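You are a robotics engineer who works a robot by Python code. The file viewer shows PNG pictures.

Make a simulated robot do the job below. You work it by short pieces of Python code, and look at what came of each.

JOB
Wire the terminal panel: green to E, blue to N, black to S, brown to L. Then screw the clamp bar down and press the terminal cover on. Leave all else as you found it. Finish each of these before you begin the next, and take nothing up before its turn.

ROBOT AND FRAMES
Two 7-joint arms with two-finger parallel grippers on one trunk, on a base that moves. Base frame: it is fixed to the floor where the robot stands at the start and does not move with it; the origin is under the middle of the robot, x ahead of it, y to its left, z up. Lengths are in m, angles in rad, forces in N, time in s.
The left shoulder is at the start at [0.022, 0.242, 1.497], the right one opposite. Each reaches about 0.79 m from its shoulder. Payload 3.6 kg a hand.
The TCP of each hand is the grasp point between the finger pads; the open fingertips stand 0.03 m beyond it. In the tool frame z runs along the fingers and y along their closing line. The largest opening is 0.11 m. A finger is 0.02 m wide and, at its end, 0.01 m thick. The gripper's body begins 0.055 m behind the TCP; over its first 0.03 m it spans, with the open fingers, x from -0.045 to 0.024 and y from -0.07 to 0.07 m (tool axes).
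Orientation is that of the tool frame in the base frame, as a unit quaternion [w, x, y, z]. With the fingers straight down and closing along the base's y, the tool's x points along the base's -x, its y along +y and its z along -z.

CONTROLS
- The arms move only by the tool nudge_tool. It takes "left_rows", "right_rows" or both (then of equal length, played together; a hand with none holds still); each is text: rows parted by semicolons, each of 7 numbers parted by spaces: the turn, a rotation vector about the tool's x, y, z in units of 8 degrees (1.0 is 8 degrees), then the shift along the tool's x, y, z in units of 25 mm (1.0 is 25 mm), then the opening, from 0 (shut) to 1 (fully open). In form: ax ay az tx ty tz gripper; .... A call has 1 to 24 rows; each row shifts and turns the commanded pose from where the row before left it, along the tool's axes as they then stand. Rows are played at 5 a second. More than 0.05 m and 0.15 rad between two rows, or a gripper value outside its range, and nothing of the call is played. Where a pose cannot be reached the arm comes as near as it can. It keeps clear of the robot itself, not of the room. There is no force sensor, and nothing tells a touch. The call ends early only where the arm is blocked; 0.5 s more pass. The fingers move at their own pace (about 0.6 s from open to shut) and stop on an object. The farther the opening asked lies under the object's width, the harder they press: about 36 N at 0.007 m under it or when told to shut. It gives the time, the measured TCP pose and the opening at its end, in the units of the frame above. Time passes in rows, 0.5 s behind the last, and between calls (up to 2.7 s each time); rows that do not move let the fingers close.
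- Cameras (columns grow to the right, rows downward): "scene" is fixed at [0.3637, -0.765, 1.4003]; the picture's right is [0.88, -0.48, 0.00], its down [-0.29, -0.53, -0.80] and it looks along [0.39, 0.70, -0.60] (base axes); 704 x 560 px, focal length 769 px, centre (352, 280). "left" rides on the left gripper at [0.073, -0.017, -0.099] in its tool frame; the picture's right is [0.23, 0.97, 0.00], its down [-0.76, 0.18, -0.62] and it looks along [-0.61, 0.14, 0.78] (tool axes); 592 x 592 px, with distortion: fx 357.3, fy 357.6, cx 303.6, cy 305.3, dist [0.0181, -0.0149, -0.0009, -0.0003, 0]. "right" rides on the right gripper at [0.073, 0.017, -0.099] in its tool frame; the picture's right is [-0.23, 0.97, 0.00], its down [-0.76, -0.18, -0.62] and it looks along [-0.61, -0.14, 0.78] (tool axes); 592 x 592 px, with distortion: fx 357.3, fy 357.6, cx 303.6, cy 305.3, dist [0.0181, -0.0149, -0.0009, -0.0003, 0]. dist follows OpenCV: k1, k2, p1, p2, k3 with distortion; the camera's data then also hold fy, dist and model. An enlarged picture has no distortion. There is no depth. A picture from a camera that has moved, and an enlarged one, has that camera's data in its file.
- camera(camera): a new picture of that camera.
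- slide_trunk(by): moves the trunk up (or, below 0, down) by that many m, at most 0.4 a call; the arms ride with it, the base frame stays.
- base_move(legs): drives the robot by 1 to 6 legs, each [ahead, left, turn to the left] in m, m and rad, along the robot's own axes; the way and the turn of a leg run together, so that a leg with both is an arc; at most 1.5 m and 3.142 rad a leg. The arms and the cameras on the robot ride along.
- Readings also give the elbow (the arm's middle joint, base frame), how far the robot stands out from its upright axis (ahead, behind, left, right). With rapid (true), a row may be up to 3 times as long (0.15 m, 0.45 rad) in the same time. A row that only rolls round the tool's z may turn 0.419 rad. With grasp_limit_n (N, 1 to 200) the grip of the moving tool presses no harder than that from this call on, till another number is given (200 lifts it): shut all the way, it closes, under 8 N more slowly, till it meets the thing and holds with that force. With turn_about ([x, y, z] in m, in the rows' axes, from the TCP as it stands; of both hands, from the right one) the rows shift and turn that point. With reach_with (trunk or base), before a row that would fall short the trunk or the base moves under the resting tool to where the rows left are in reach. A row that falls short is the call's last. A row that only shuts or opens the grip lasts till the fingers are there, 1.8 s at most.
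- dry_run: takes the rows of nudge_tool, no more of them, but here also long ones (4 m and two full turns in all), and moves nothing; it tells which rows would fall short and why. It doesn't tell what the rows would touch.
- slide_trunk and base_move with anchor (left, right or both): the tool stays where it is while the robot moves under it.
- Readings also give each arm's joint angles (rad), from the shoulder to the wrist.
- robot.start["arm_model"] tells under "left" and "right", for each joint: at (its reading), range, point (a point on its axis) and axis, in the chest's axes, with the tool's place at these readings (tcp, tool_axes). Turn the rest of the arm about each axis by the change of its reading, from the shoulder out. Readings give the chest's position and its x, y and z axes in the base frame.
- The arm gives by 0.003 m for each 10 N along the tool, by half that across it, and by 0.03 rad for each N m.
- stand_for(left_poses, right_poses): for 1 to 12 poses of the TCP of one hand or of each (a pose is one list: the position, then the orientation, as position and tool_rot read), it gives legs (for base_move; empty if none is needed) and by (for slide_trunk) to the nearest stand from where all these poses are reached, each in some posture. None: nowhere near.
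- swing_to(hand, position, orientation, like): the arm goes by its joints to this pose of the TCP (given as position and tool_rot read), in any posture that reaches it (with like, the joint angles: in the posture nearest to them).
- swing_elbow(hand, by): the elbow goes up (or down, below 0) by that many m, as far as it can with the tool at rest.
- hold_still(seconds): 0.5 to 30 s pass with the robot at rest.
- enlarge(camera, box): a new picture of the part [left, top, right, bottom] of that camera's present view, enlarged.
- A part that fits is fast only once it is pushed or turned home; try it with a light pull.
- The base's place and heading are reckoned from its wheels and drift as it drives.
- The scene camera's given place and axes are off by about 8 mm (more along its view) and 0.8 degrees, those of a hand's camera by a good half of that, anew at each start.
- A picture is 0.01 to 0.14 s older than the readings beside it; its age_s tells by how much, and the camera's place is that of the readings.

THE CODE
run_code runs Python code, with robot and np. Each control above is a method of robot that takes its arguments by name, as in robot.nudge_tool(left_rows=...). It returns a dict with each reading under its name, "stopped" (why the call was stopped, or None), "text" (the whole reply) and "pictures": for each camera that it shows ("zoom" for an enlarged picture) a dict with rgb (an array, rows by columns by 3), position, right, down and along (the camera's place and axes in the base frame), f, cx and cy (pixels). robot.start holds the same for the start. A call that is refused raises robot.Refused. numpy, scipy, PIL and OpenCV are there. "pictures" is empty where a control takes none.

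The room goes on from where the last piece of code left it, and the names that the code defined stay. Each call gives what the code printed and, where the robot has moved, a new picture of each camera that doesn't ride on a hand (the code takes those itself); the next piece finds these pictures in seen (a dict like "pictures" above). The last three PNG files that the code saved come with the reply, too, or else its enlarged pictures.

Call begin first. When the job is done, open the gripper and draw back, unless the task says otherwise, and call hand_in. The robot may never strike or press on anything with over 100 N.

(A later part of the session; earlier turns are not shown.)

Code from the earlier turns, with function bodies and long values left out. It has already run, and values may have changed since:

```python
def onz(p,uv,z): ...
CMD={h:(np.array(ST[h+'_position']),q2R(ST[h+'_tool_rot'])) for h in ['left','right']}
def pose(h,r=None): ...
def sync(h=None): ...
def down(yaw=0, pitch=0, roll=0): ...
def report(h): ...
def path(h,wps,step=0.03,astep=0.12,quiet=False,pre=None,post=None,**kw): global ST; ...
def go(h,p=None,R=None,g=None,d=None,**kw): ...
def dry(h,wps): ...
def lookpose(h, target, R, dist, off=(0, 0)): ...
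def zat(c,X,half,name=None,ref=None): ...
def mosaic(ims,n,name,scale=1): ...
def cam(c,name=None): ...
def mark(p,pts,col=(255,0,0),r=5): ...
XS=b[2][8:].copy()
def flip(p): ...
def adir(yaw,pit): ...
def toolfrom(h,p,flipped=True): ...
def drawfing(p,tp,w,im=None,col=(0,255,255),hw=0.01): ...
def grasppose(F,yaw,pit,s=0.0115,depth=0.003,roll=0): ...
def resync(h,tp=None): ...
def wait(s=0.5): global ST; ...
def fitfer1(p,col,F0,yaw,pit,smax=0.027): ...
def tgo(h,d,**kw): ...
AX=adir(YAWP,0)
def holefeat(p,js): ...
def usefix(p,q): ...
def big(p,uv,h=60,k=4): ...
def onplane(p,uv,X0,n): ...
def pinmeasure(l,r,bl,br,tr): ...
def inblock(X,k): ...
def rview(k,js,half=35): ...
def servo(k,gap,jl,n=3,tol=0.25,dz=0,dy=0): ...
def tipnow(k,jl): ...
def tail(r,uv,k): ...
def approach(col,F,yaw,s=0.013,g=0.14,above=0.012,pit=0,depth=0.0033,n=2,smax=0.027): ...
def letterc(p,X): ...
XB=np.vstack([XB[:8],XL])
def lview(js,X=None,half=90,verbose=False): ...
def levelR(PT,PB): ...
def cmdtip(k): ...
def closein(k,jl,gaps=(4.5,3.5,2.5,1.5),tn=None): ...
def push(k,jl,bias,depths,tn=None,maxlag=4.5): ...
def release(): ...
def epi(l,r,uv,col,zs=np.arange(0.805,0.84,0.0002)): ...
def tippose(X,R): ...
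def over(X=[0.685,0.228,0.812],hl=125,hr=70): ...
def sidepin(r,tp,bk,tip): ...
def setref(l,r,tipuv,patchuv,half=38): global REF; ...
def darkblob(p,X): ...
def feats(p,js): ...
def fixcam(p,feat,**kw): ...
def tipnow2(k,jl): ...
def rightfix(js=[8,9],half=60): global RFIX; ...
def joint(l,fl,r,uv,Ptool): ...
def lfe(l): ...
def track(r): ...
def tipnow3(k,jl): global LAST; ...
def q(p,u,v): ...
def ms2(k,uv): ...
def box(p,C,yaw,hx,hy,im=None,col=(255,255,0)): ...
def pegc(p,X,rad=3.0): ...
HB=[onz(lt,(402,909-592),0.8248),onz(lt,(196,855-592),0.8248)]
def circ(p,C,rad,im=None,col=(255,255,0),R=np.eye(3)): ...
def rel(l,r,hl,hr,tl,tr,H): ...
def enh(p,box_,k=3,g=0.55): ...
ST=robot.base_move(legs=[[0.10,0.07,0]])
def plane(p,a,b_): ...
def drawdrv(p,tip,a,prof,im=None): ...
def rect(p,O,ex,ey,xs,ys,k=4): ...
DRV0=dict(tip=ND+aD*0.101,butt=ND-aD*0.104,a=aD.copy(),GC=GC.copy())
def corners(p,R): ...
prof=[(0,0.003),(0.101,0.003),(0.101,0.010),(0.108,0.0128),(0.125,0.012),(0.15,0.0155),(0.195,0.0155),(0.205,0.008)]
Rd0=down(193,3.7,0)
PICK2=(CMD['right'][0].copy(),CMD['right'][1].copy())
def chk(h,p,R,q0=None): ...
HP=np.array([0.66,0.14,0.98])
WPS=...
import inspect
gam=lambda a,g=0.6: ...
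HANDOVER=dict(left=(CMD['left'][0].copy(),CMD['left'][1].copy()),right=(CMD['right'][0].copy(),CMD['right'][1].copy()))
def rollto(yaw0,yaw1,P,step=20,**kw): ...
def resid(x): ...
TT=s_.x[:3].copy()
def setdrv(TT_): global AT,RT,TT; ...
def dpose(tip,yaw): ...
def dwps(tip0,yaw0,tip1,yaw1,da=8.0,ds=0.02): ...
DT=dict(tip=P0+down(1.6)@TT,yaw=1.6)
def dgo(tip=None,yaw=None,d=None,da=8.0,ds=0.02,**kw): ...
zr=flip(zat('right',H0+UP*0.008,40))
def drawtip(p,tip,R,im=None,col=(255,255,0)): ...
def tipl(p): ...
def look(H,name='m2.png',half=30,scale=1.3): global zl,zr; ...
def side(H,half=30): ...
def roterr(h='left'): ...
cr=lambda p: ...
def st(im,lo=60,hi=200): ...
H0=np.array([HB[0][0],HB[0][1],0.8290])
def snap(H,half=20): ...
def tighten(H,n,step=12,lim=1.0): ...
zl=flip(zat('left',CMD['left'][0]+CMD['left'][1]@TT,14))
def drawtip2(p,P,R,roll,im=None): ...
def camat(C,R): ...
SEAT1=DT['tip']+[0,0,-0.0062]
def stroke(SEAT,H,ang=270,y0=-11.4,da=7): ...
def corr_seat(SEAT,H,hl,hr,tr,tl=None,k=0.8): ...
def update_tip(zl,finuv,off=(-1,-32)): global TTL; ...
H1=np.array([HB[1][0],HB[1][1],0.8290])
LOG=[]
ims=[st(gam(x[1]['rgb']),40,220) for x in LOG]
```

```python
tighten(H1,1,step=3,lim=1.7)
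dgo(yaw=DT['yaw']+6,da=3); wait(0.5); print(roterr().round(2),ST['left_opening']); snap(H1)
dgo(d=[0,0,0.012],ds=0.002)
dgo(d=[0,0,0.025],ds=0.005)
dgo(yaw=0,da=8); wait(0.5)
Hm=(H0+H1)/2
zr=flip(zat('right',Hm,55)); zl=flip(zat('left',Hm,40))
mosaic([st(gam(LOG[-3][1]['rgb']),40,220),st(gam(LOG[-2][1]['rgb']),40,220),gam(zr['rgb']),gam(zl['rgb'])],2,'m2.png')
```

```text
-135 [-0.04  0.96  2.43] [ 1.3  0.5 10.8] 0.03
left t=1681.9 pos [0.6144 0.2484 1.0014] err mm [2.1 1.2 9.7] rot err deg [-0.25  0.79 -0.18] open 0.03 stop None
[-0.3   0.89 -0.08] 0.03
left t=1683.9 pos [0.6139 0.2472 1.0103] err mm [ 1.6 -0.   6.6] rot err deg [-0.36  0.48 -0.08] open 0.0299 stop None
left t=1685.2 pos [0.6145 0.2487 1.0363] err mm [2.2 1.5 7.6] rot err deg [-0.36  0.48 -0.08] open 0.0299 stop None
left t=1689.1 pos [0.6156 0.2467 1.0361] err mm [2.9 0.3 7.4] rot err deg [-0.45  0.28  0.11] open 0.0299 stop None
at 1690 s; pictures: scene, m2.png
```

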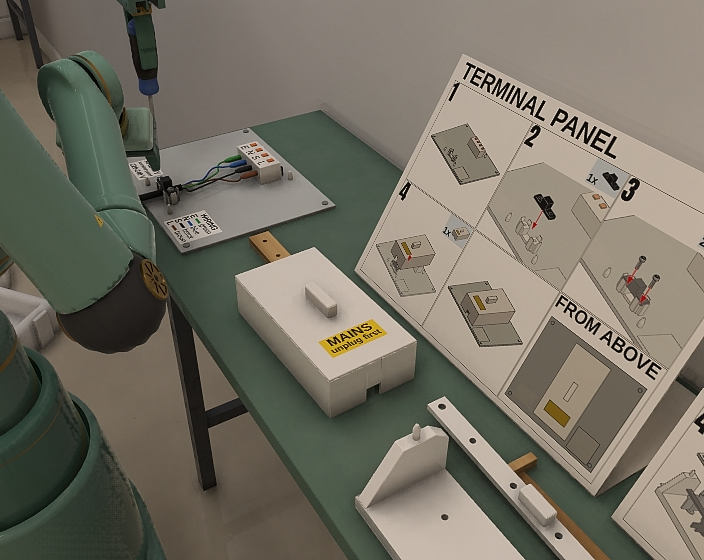

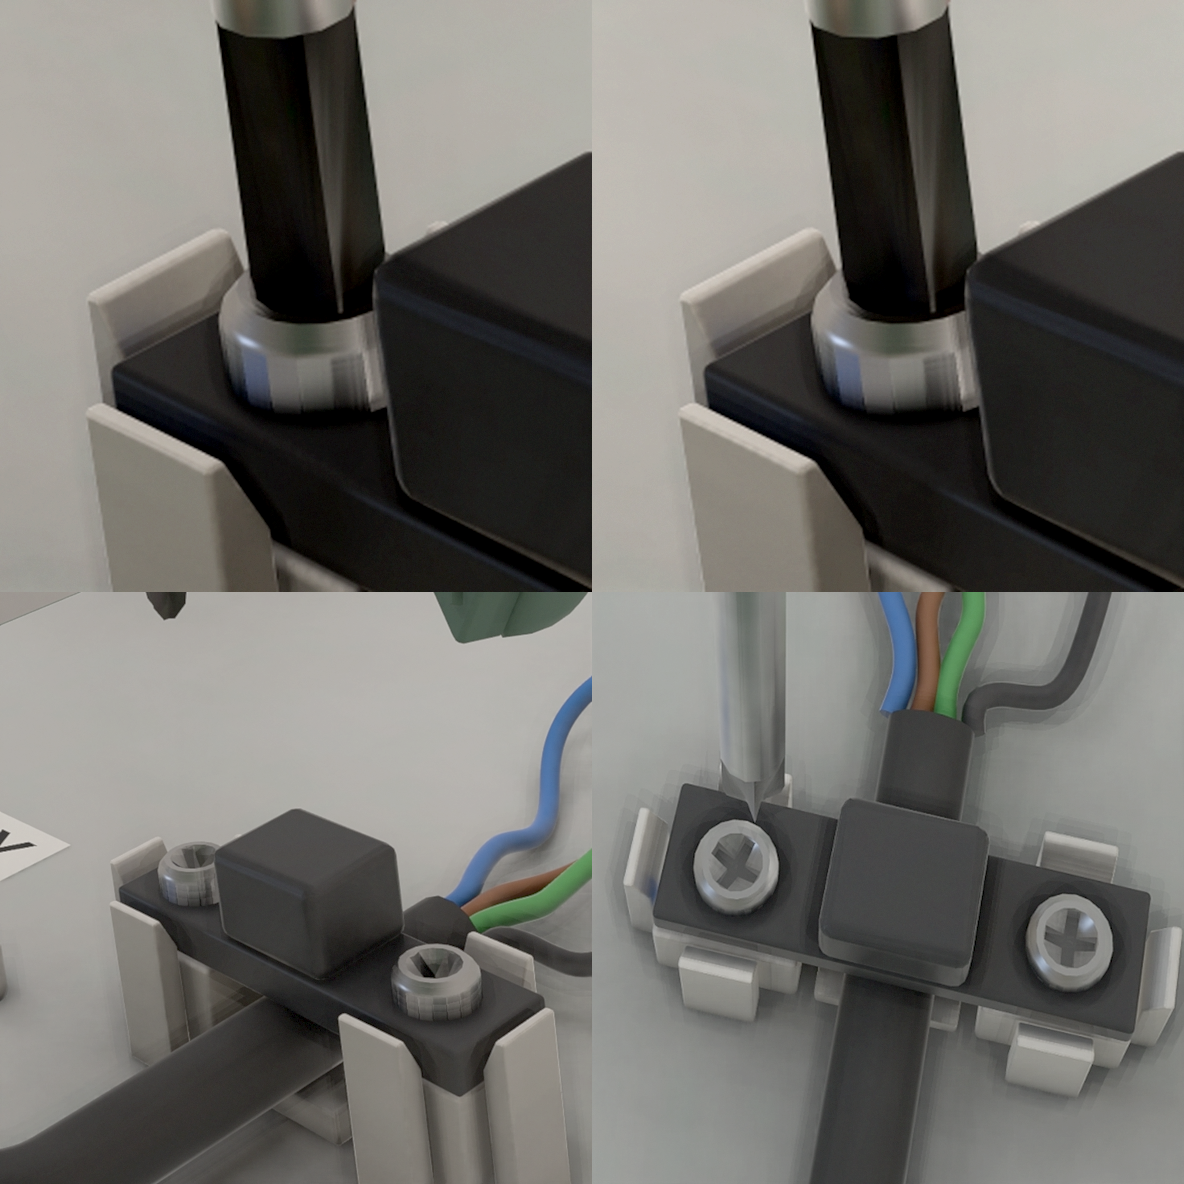

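```python
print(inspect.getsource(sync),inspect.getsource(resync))
update_tip(zl,(755,820),off=(0,-24))
pl,Rl=pose('left')
CMD['left']=(CMD['left'][0]+np.array([0.002,0.001,0.0068]),CMD['left'][1]); DT['tip']=CMD['left'][0]+CMD['left'][1]@TT; print(DT)
dgo(d=[0,0,0.015],ds=0.005)
pR,RR=HANDOVER['right']
pRb=pR-RR[:,2]*0.07
path('right',[(np.array([0.56,0.11,0.94]),down(70,55),0.45),(np.array([0.60,0.06,0.97]),down(70,75)),(pRb,RR)],step=0.012,astep=0.06)
dgo(np.array([0.6602,0.1400,0.872]),yaw=-27,ds=0.008,da=5)
dgo(np.array([0.6602,0.1400,0.8675]),ds=0.003); wait(0.6)
r=cam('right'); l=cam('left')
pr,Rr=toolfrom('right',r,flipped=False)
im=drawdrv(r,pr+Rr@np.array([0.1145,0,0.0905]),Rr[:,0],prof)
mosaic([gam(im),gam(l['rgb'])],2,'m2.png',scale=1.3)
```

```text
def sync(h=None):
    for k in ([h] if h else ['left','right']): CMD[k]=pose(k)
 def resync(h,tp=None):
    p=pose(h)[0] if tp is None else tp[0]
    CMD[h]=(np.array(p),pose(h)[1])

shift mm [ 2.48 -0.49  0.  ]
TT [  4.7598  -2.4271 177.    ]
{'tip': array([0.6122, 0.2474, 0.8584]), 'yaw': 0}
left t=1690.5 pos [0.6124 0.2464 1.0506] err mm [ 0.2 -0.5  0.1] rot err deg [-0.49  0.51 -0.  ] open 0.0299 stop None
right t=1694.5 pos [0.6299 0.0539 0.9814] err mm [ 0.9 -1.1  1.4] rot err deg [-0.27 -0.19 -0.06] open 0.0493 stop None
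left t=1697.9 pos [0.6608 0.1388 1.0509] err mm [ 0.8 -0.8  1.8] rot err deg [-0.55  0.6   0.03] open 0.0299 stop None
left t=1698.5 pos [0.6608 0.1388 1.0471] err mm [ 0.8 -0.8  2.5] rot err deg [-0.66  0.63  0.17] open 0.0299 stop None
at 1699 s; pictures: scene, m2.png
```

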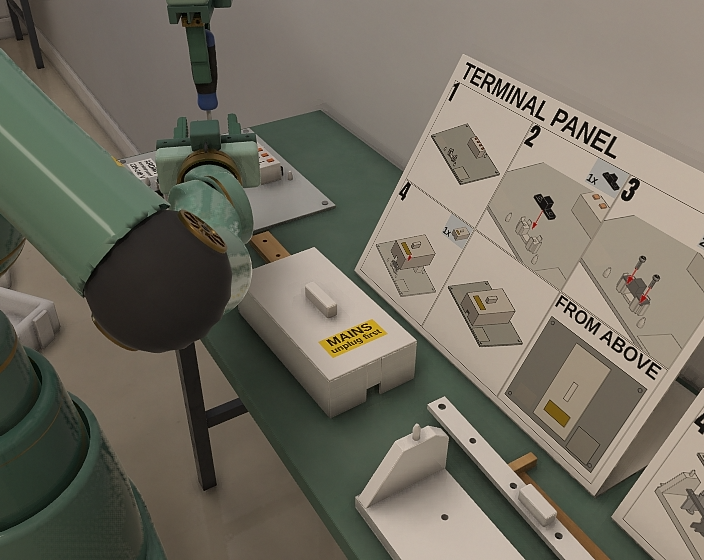

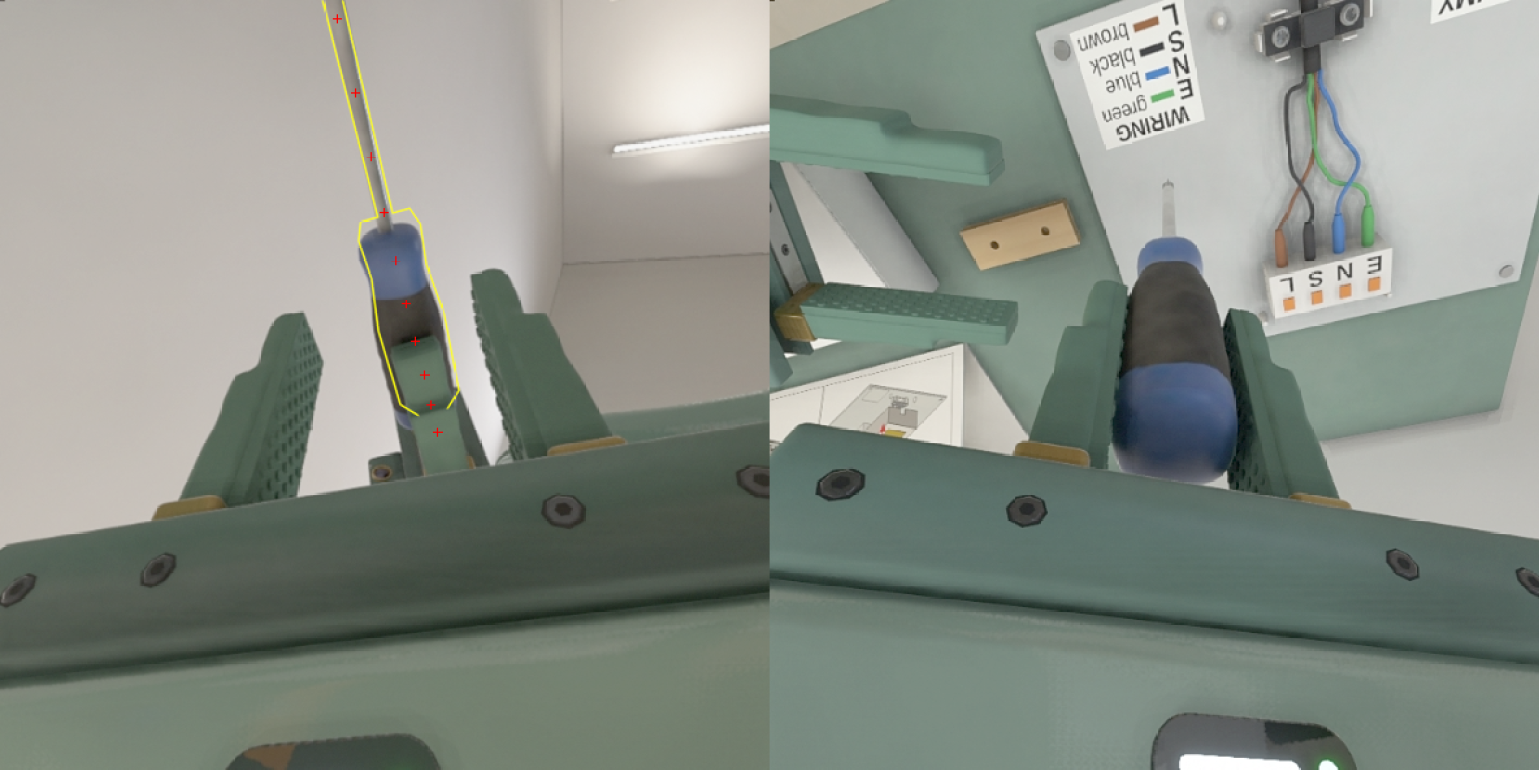

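```python
dgo(d=[0,0,-0.002],ds=0.002)
go('right',pR,RR,step=0.006); wait(0.7)
r=cam('right'); l=cam('left')
pr,Rr=toolfrom('right',r,flipped=False)
zr=zat('right',pr+Rr@np.array([0.0,0,0.0205]),100)
im=drawdrv(zr,pr+Rr@np.array([0.1145,0,0.0205]),Rr[:,0],prof)
zl=zat('left',HP,100)
mosaic([gam(im),gam(zl['rgb'])],2,'m2.png',scale=1.3)
```

```text
left t=1699.6 pos [0.6617 0.1394 1.0434] err mm [ 1.7 -0.2  0.8] rot err deg [-0.55  0.6   0.17] open 0.0299 stop None
right t=1702.4 pos [0.6542 0.1177 0.9797] err mm [ 1.2 -3.  -0.3] rot err deg [-0.27 -0.19 -0.28] open 0.0493 stop None
at 1703 s; pictures: scene, m2.png
```

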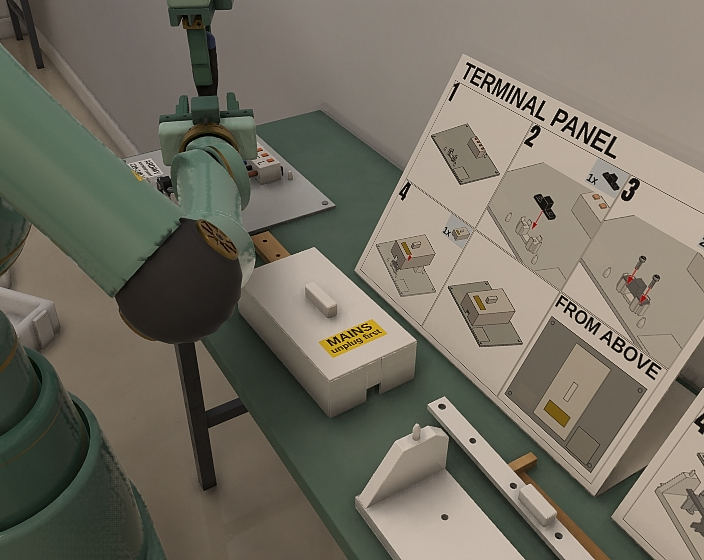

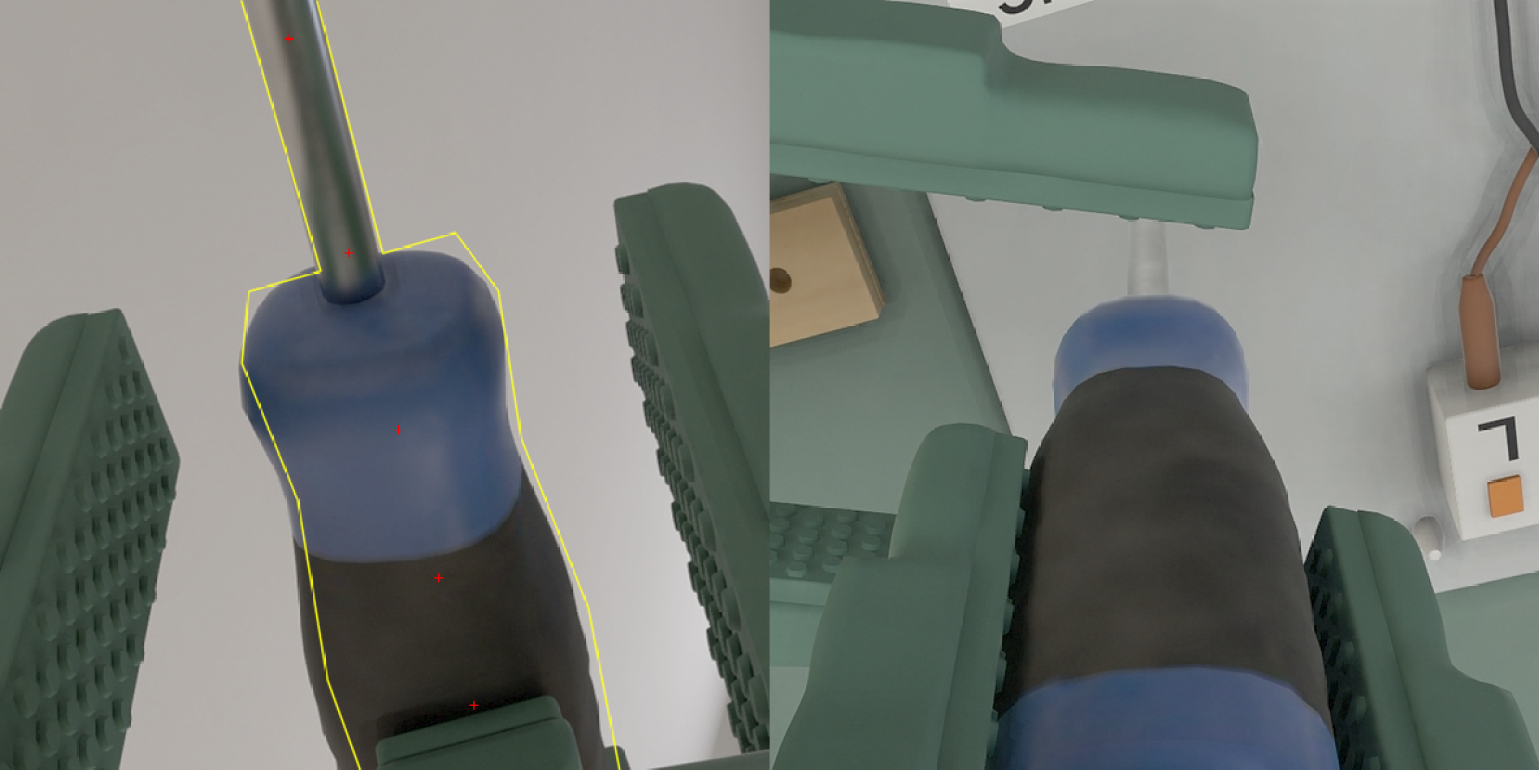

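```python
tgo('right',[0,0,-0.001])
go('right',g=0,grasp_limit_n=20); wait(1.0)
go('right',g=0,grasp_limit_n=45); wait(0.6); report('right')
if 0.024<ST['right_opening']<0.029:
    go('left',g=0.48); wait(0.6); report('right')
    go('left',d=[0,0,0.085],step=0.008); wait(0.5)
r=cam('right'); l=cam('left')
pr,Rr=toolfrom('right',r,flipped=False)
im=drawdrv(r,pr+Rr@np.array([0.1145,0,0.0205]),Rr[:,0],prof)
mosaic([gam(im),gam(drawdrv(l,pr+Rr@np.array([0.1145,0,0.0205]),Rr[:,0],prof))],2,'m2.png',scale=1.3)
```

```text
right t=1703.5 pos [0.6533 0.1175 0.9803] err mm [ 0.7 -2.3  0.3] rot err deg [-0.27 -0.19 -0.06] open 0.0493 stop None
right t=1705.0 pos [0.6533 0.1181 0.9795] err mm [ 0.7 -1.7 -0.5] rot err deg [-0.4   0.01 -0.1 ] open 0.0267 stop None
right t=1706.5 pos [0.6531 0.1182 0.9795] err mm [ 0.5 -1.6 -0.5] rot err deg [-0.34  0.06 -0.39] open 0.0265 stop None
right t=1707.1 pos [0.6532 0.1182 0.9796] err mm [ 0.6 -1.6 -0.4] rot err deg [-0.27  0.11 -0.33] open 0.0265 stop None
left t=1707.8 pos [0.6608 0.1395 1.0445] err mm [ 0.8 -0.1  1.9] rot err deg [-0.27  0.3   0.04] open 0.0531 stop None
right t=1708.4 pos [0.6535 0.1184 0.981 ] err mm [ 0.9 -1.4  1. ] rot err deg [-0.27  0.11 -0.33] open 0.0265 stop None
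left t=1711.0 pos [0.6622 0.138  1.1273] err mm [ 2.2 -1.6 -0.3] rot err deg [-0.27  0.3   0.04] open 0.0531 stop None
at 1712 s; pictures: scene, m2.png
```

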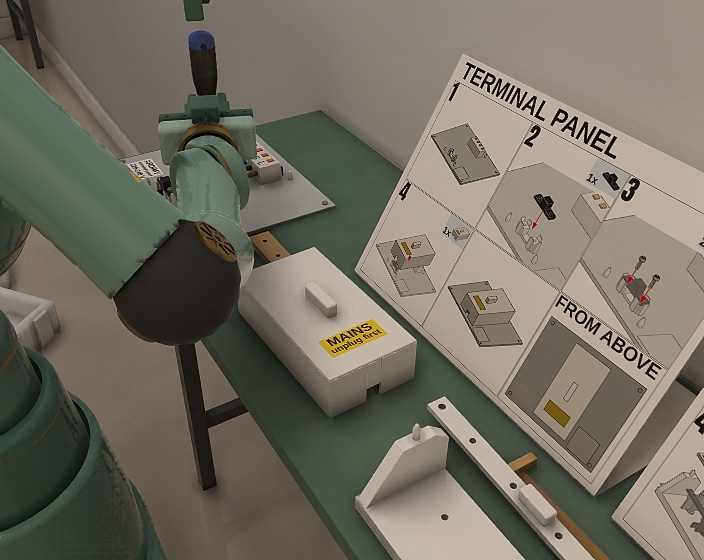

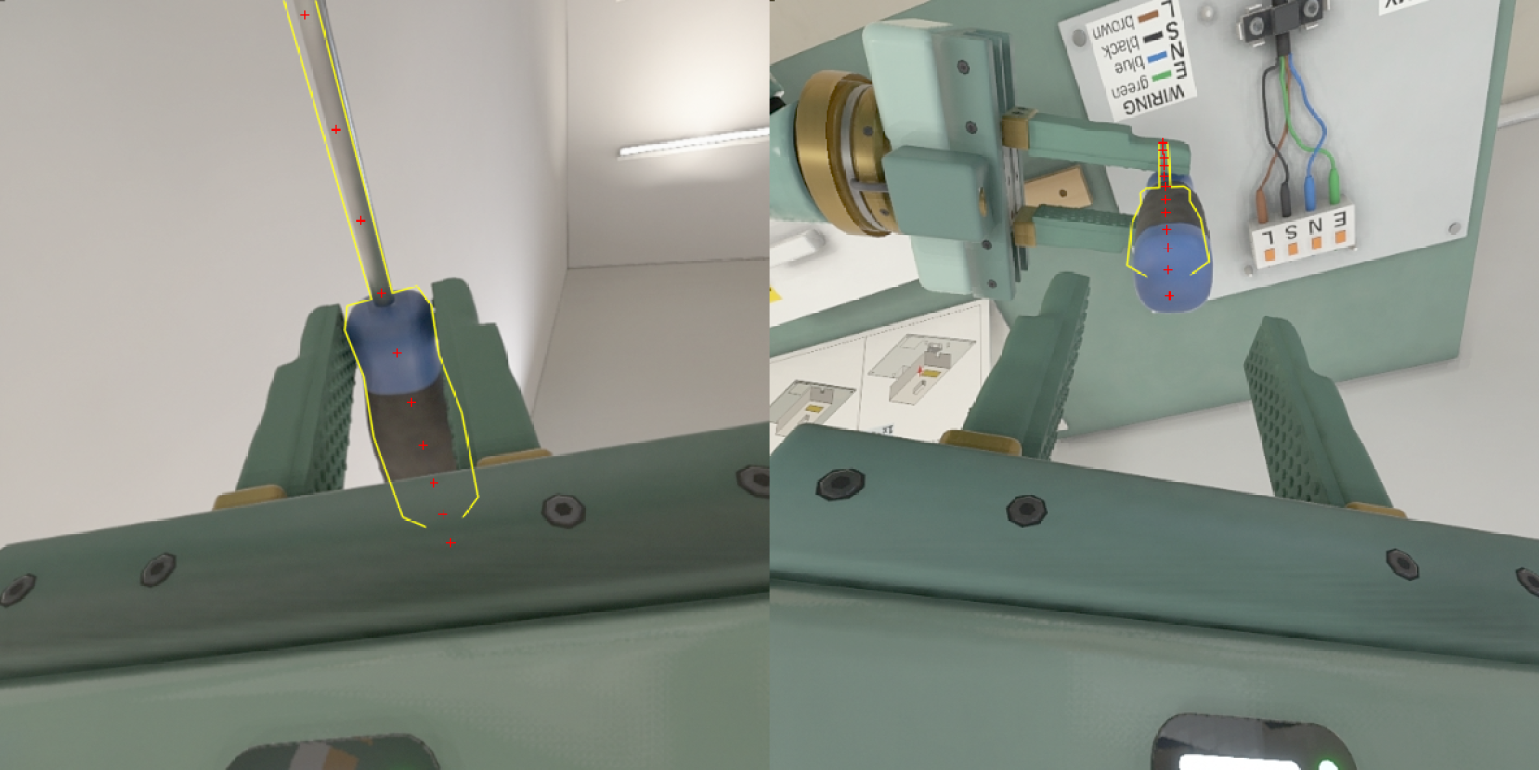

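```python
path('left',[(np.array([0.645,0.30,1.14]),down(-20)),(np.array([0.64,0.36,1.08]),down(-20))],step=0.02)
print(PICK2[0],ST['right_joint angles'])
BACK=[(w[0],w[1]) for w in WPS[3::-1]]+[(PICK2[0]+[0,0,0.03],Rd0)]
dry('right',BACK+[(PICK2[0]+[0,-0.006,0],Rd0)])
print(DRV0)
```

```text
left t=1714.8 pos [0.6411 0.3596 1.078 ] err mm [ 1.1 -0.4 -2. ] rot err deg [-0.28  0.4   0.08] open 0.0531 stop None
[0.8336 0.0261 0.8336] [0.728, 0.754, -1.398, 1.958, 0.742, 0.209, -0.086]
every row is in reach
{'tip': array([0.9441, 0.0255, 0.8058]), 'butt': array([ 0.7448, -0.0205,  0.819 ]), 'a': array([ 0.9723,  0.2245, -0.0645]), 'GC': array([ 0.8328, -0.0002,  0.8132])}
at 1715 s; pictures: scene
```

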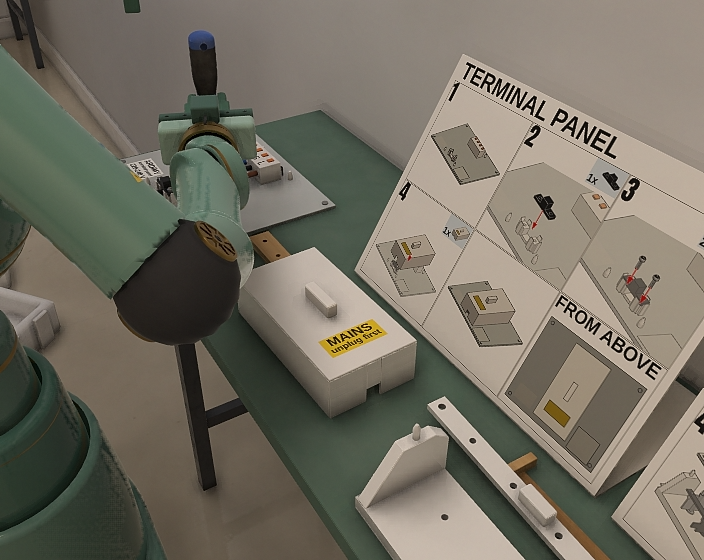

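```python
ok=path('right',BACK[:4],step=0.012,astep=0.08); wait(0.5)
print(ST['right_joint angles'],ST['right_elbow'])
r=cam('right'); l=cam('left')
mosaic([gam(r['rgb']),gam(flip(l)['rgb'])],2,'m2.png',scale=1.2)
```

```text
right t=1724.2 pos [0.8    0.0506 0.9193] err mm [ 0.   0.6 -0.7] rot err deg [-0.03 -0.13 -0.01] open 0.0263 stop None
[1.36, 0.204, -1.529, 1.122, 1.897, -1.773, -1.892] [0.6164, -0.155, 1.1625]
at 1725 s; pictures: scene, m2.png
```

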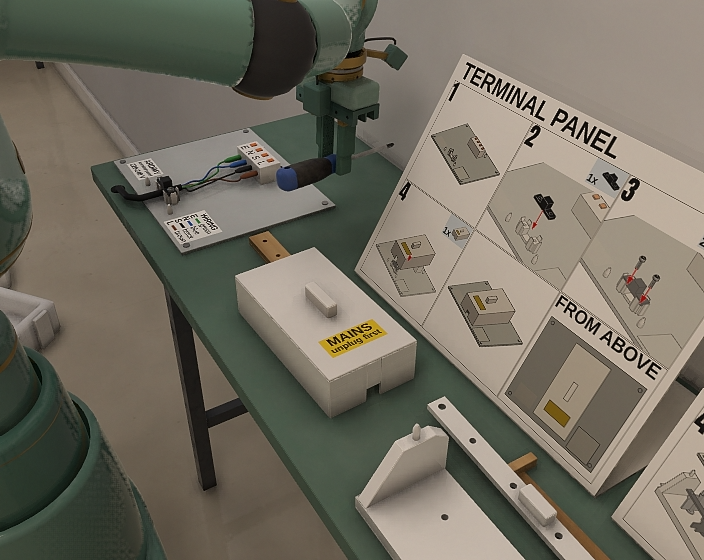

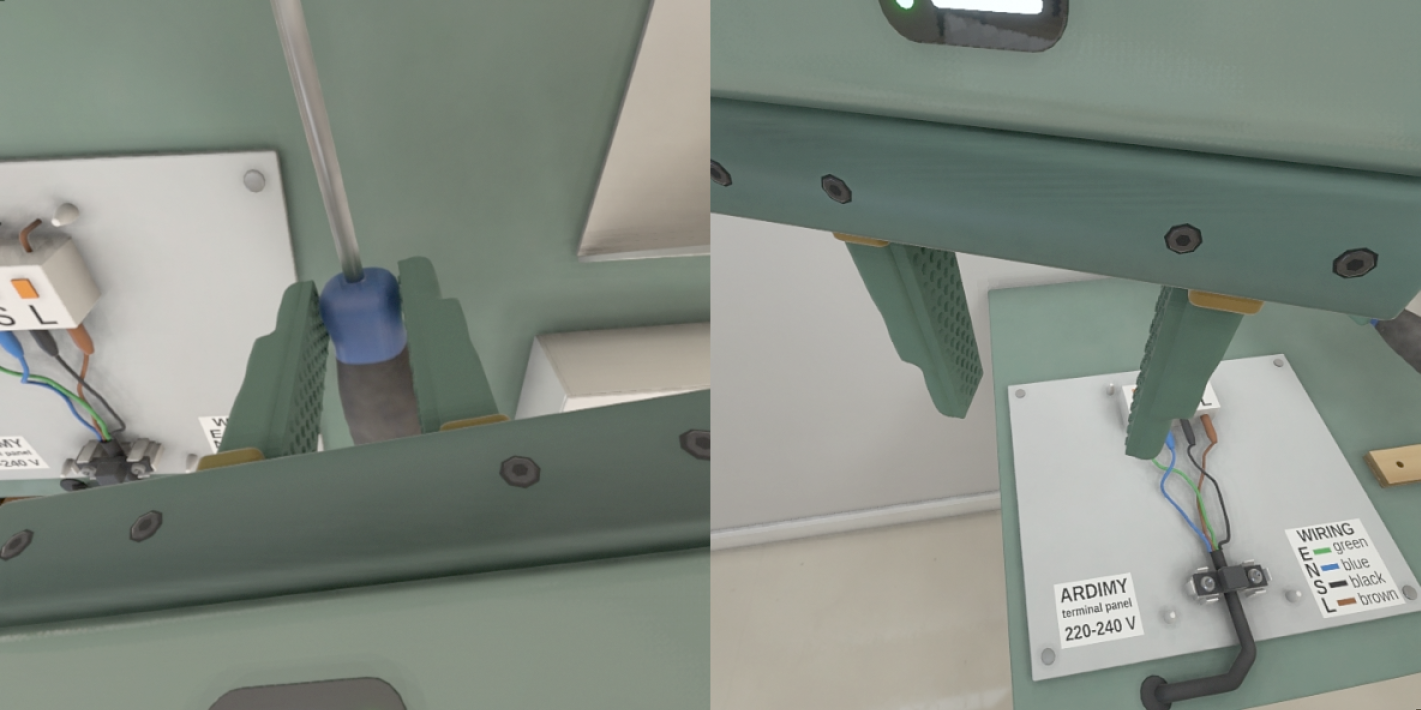

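```python
GCt=np.array([0.833,0.026,0.815])
Rl_=down(-65,35); pl_=lookpose('left',GCt,Rl_,0.40,(0,-0.25)); print(pl_)
dry('left',[(pl_,Rl_)])
go('left',pl_,Rl_,g=0.7,step=0.02,astep=0.1)
path('right',[(PICK2[0]+[0,0,0.03],Rd0),(PICK2[0]+[0,0,0.008],Rd0)],step=0.006); wait(0.6)
l=flip(cam('left')); zl=flip(zat('left',GCt,110)); zs=zat('scene',GCt+[0,0,0.04],90)
mosaic([gam(l['rgb']),gam(zl['rgb']),gam(zs['rgb'])],3,'m2.png')
```

```text
[0.7197 0.222  0.9798]
every row is in reach
left t=1727.2 pos [0.7192 0.222  0.9804] err mm [-0.5  0.   0.6] rot err deg [-0.25  0.4   0.04] open 0.0771 stop None
right t=1730.6 pos [0.8355 0.0258 0.8447] err mm [ 1.9 -0.3  3.1] rot err deg [-0.03 -0.13 -0.13] open 0.0263 stop None
at 1731 s; pictures: scene
```

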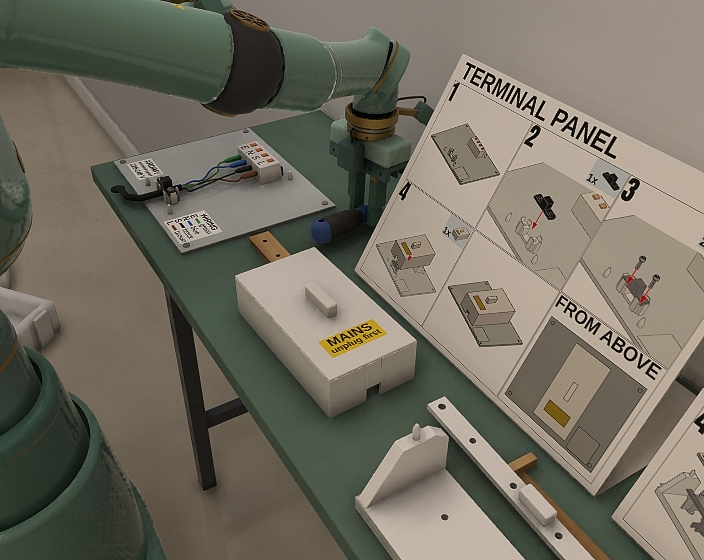

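```python
mosaic([gam(l['rgb']),gam(zl['rgb'])],2,'m2.png',scale=1.3)
```

```text
at 1731 s; pictures: m2.png
```

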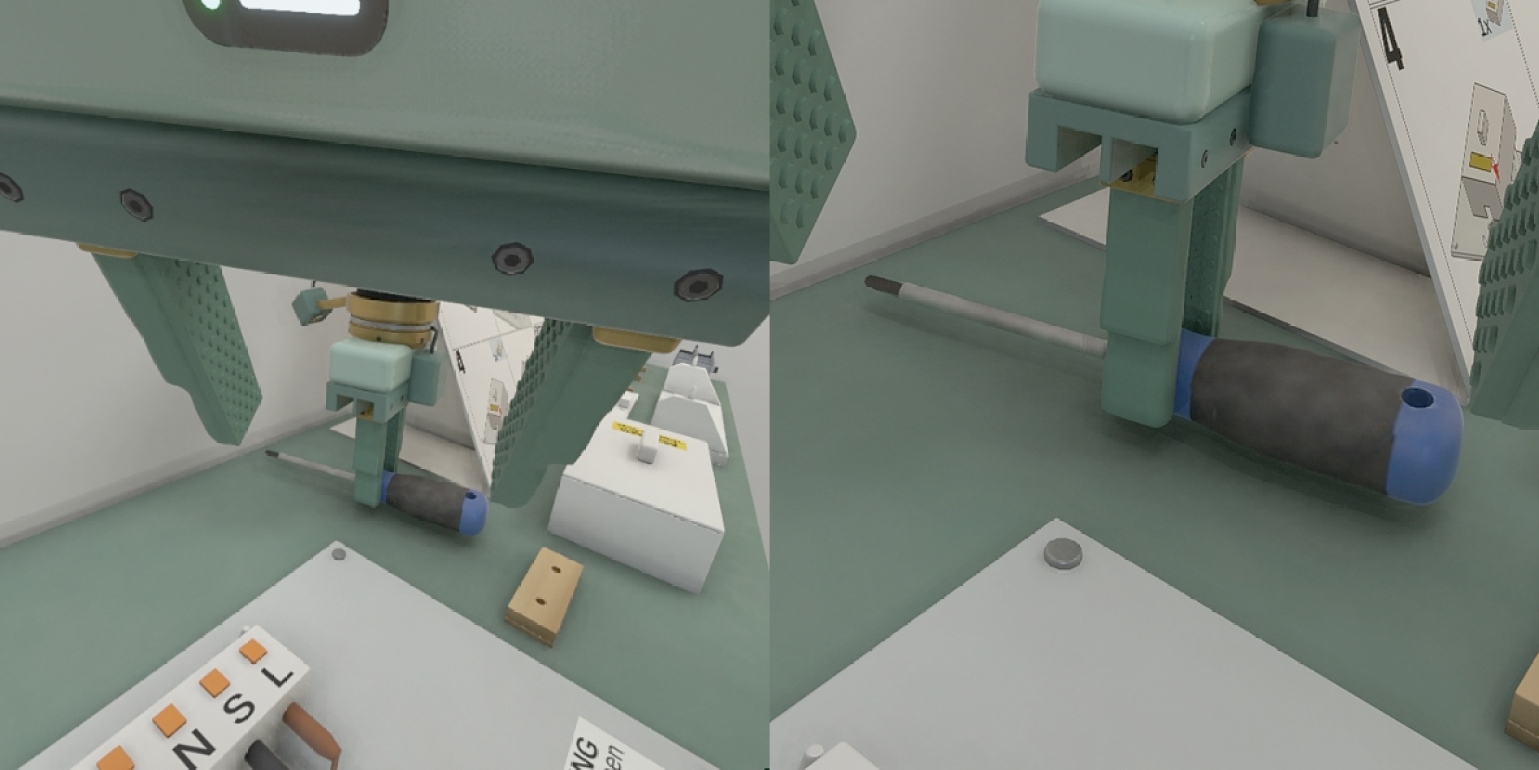

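```python
go('right',d=[-0.001,-0.001,-0.007],step=0.0015); wait(0.5)
a=[gam(flip(zat('left',GCt,110))['rgb'])]
zc=pose('right')[0][2]
go('right',d=[0,0,-(zc-0.8338)],step=0.001); wait(0.5)
a.append(gam(flip(zat('left',GCt,110))['rgb']))
go('right',g=0.30); wait(0.5)
go('right',g=0.42); wait(0.6)
a.append(gam(flip(zat('left',GCt,110))['rgb']))
go('right',d=[0,0.003,0.04],step=0.006)
go('right',d=[-0.04,0.025,0.06],step=0.015); wait(0.5)
a.append(gam(flip(zat('left',GCt,110))['rgb']))
mosaic(a,2,'m2.png')
```

```text
right t=1732.7 pos [0.8343 0.0239 0.8357] err mm [ 1.7 -1.2  1.1] rot err deg [-0.03 -0.13 -0.01] open 0.0263 stop None
right t=1733.7 pos [0.8335 0.0246 0.8349] err mm [ 0.9 -0.5  2.3] rot err deg [-0.14 -0.14 -0.12] open 0.0263 stop None
right t=1734.8 pos [0.8336 0.0244 0.8334] err mm [ 1.  -0.7  0.8] rot err deg [-0.14 -0.14 -0.12] open 0.0334 stop None
right t=1735.9 pos [0.8325 0.0249 0.8341] err mm [-0.1 -0.2  1.5] rot err deg [-0.14 -0.14 -0.12] open 0.0462 stop None
right t=1738.2 pos [0.8342 0.0263 0.8739] err mm [ 1.6 -1.8  1.3] rot err deg [-0.12 -0.37 -0.12] open 0.0462 stop None
right t=1739.8 pos [0.7929 0.0504 0.9322] err mm [ 0.3 -2.7 -0.4] rot err deg [-0.12 -0.37 -0.12] open 0.0462 stop None
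at 1740 s; pictures: scene, m2.png
```

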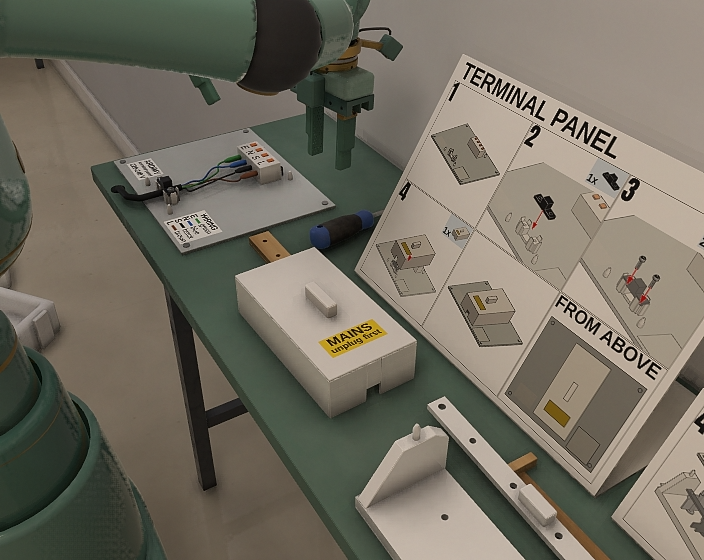

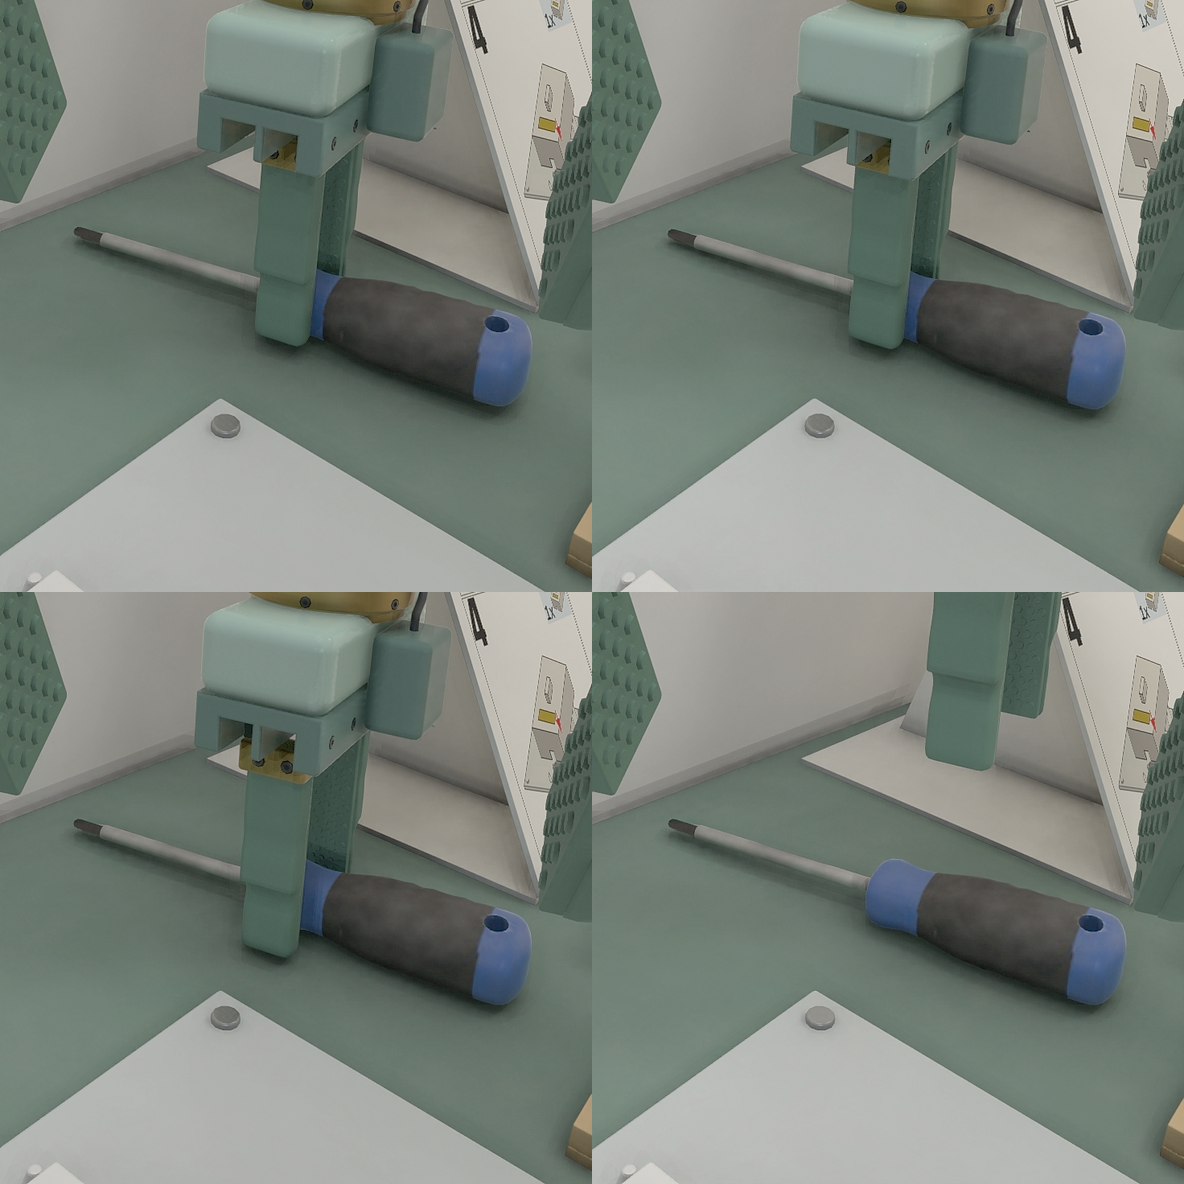

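```python
zl=flip(zat('left',GCt,110))
print('tip',onz(zl,(668-592,824-592),0.806),'butt',onz(zl,(1122-592,965-592),0.819))
W=[(np.array([0.72,0.03,1.03]),down(150)),(np.array([0.66,-0.08,1.04]),down(100)),(np.array([0.655,-0.16,1.02]),down(90))]
dry('right',W)
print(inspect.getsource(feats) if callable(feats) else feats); print(XS,XB)
```

```text
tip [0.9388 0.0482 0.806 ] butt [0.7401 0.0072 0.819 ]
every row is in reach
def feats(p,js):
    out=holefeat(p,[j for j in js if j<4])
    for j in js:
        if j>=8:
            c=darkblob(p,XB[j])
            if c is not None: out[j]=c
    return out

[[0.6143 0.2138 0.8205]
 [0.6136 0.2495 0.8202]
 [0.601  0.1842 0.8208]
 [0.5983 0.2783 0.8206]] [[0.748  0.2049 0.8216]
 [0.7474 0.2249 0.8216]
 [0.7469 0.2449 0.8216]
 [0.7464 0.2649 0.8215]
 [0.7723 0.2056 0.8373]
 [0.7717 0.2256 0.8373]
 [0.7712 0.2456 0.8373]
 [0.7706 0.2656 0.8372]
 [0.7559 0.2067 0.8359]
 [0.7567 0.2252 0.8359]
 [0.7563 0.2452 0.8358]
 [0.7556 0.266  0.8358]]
at 1740 s; pictures: scene, 2059_zoom.png
```

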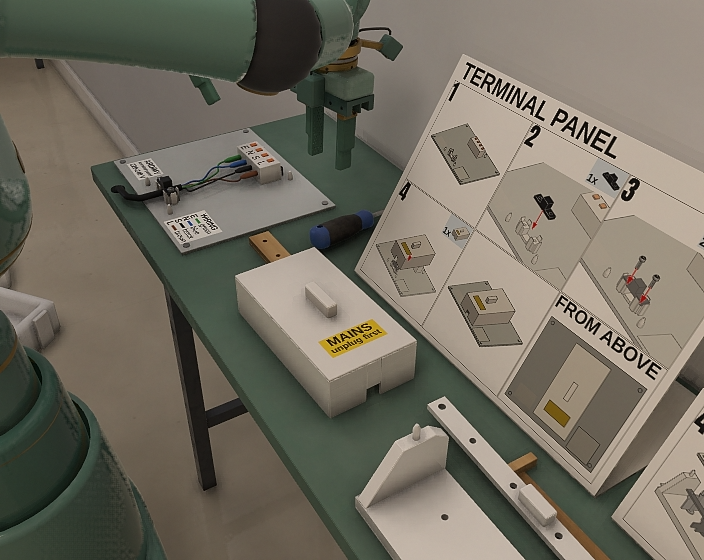

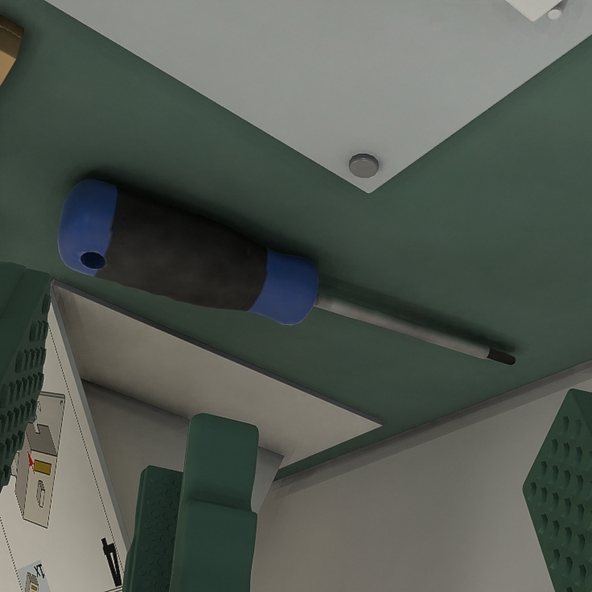

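```python
path('right',[(w[0],w[1],0.6) for w in W],step=0.02,astep=0.12)
PC=np.array([0.69,0.235,0.82])
go('left',[0.77,0.24,0.97],down(0,-8),g=1.0,step=0.02,astep=0.1); wait(0.7)
r1=flip(cam('right')); l1=flip(cam('left'))
mosaic([gam(r1['rgb'],0.8),gam(l1['rgb'],0.8)],2,'m2.png',scale=1.5)
print(ST['right_joint angles'])
```

```text
right t=1744.7 pos [ 0.6553 -0.1599  1.0209] err mm [0.3 0.1 0.9] rot err deg [-0.   -0.16  0.08] open 0.0661 stop None
left t=1748.2 pos [0.7705 0.2383 0.9707] err mm [ 0.5 -1.7  0.7] rot err deg [-0.46  0.26  0.03] open 0.1098 stop None
[1.798, 1.107, -1.876, 2.15, 2.014, -1.655, -0.03]
at 1749 s; pictures: scene, m2.png
```

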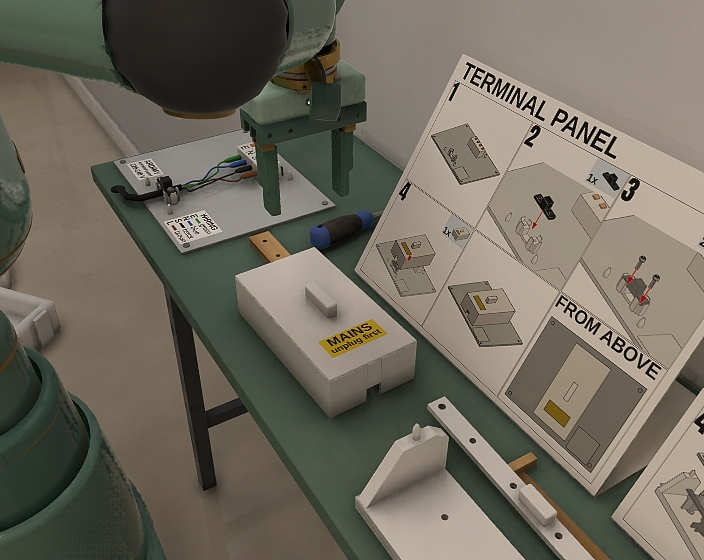

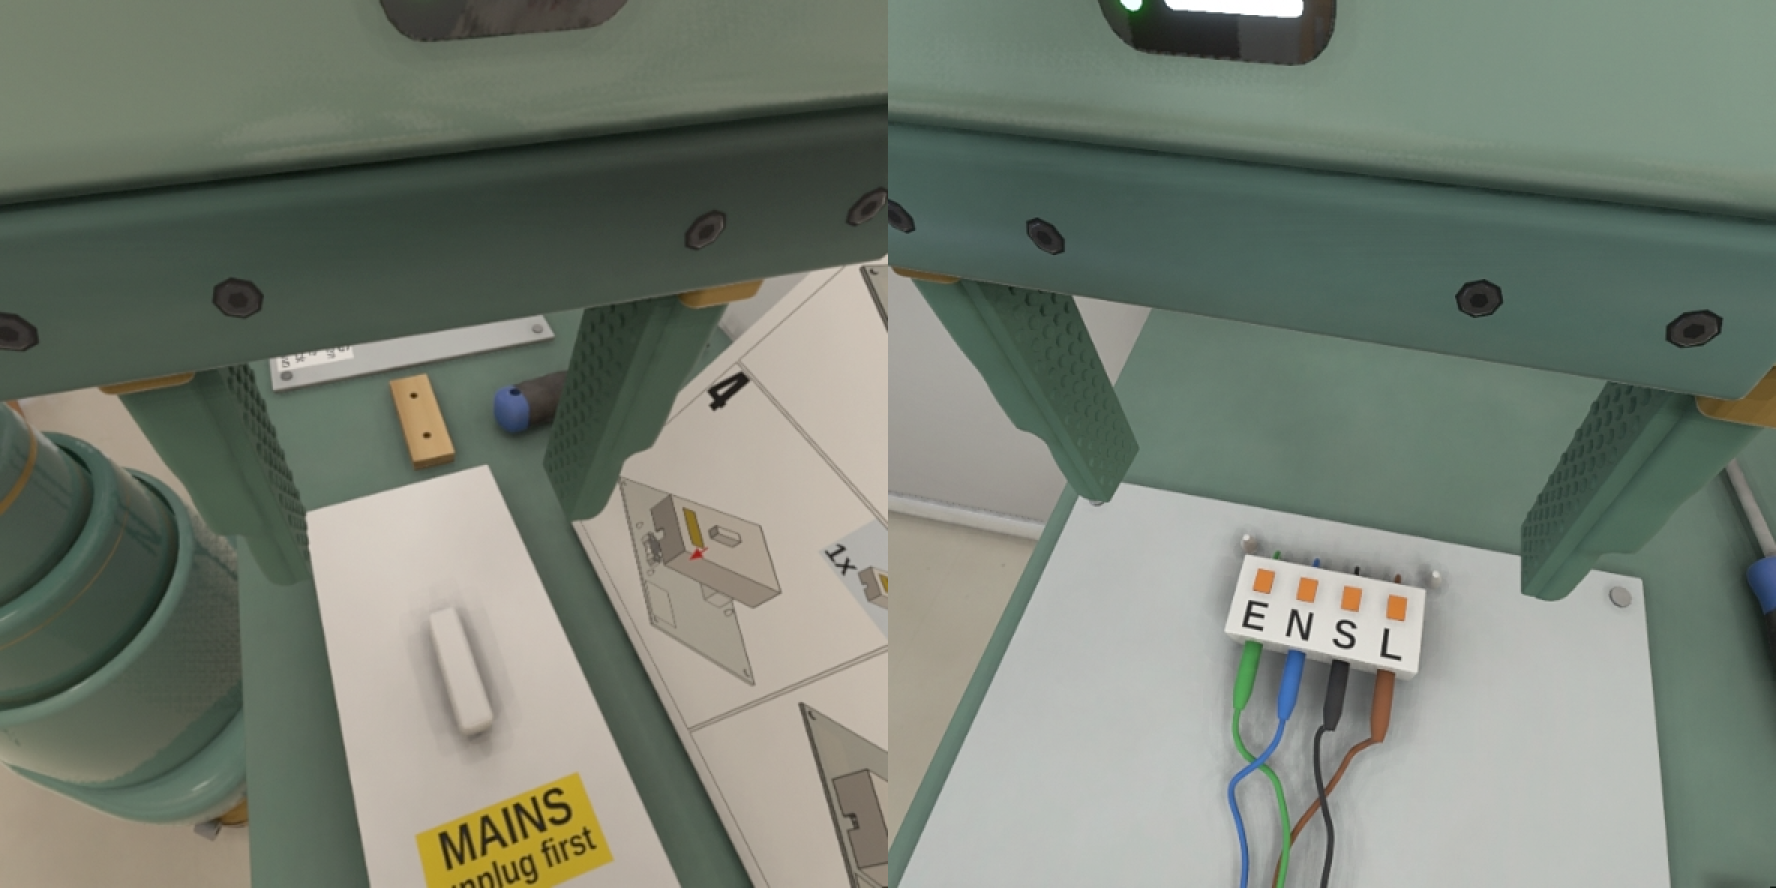

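```python
pa=onz(l1,((1247-888)/1.5,538/1.5),0.8207); pb=onz(l1,((1437-888)/1.5,575/1.5),0.8207); print(pa,pb)
zA=flip(zat('left',(pa+pb)/2-AX*0.02,85))
go('left',[0.70,0.24,1.02],down(0,-12),step=0.02); 
go('right',[0.665,-0.175,1.05],down(90,-12),g=1.0,step=0.02); wait(0.7)
l2=flip(cam('left')); zB=flip(zat('left',np.array([0.70,0.235,0.82]),150)); r2=flip(cam('right'))
CC=np.array([0.668,-0.17,0.86])
zC=flip(zat('right',CC,170))
mosaic([gam(zA['rgb'],0.9),gam(zB['rgb'],0.9),gam(r2['rgb'],0.9),gam(zC['rgb'],0.9)],2,'m2.png',scale=1.5)
```

```text
[0.793  0.2811 0.8207] [0.7957 0.187  0.8207]
left t=1750.3 pos [0.7003 0.2391 1.019 ] err mm [ 0.3 -0.9 -1. ] rot err deg [0.01 0.17 0.11] open 0.1098 stop None
right t=1751.5 pos [ 0.6676 -0.1759  1.0505] err mm [ 2.6 -0.9  0.5] rot err deg [-0.26 -0.24  0.03] open 0.11 stop None
at 1752 s; pictures: scene, m2.png
```

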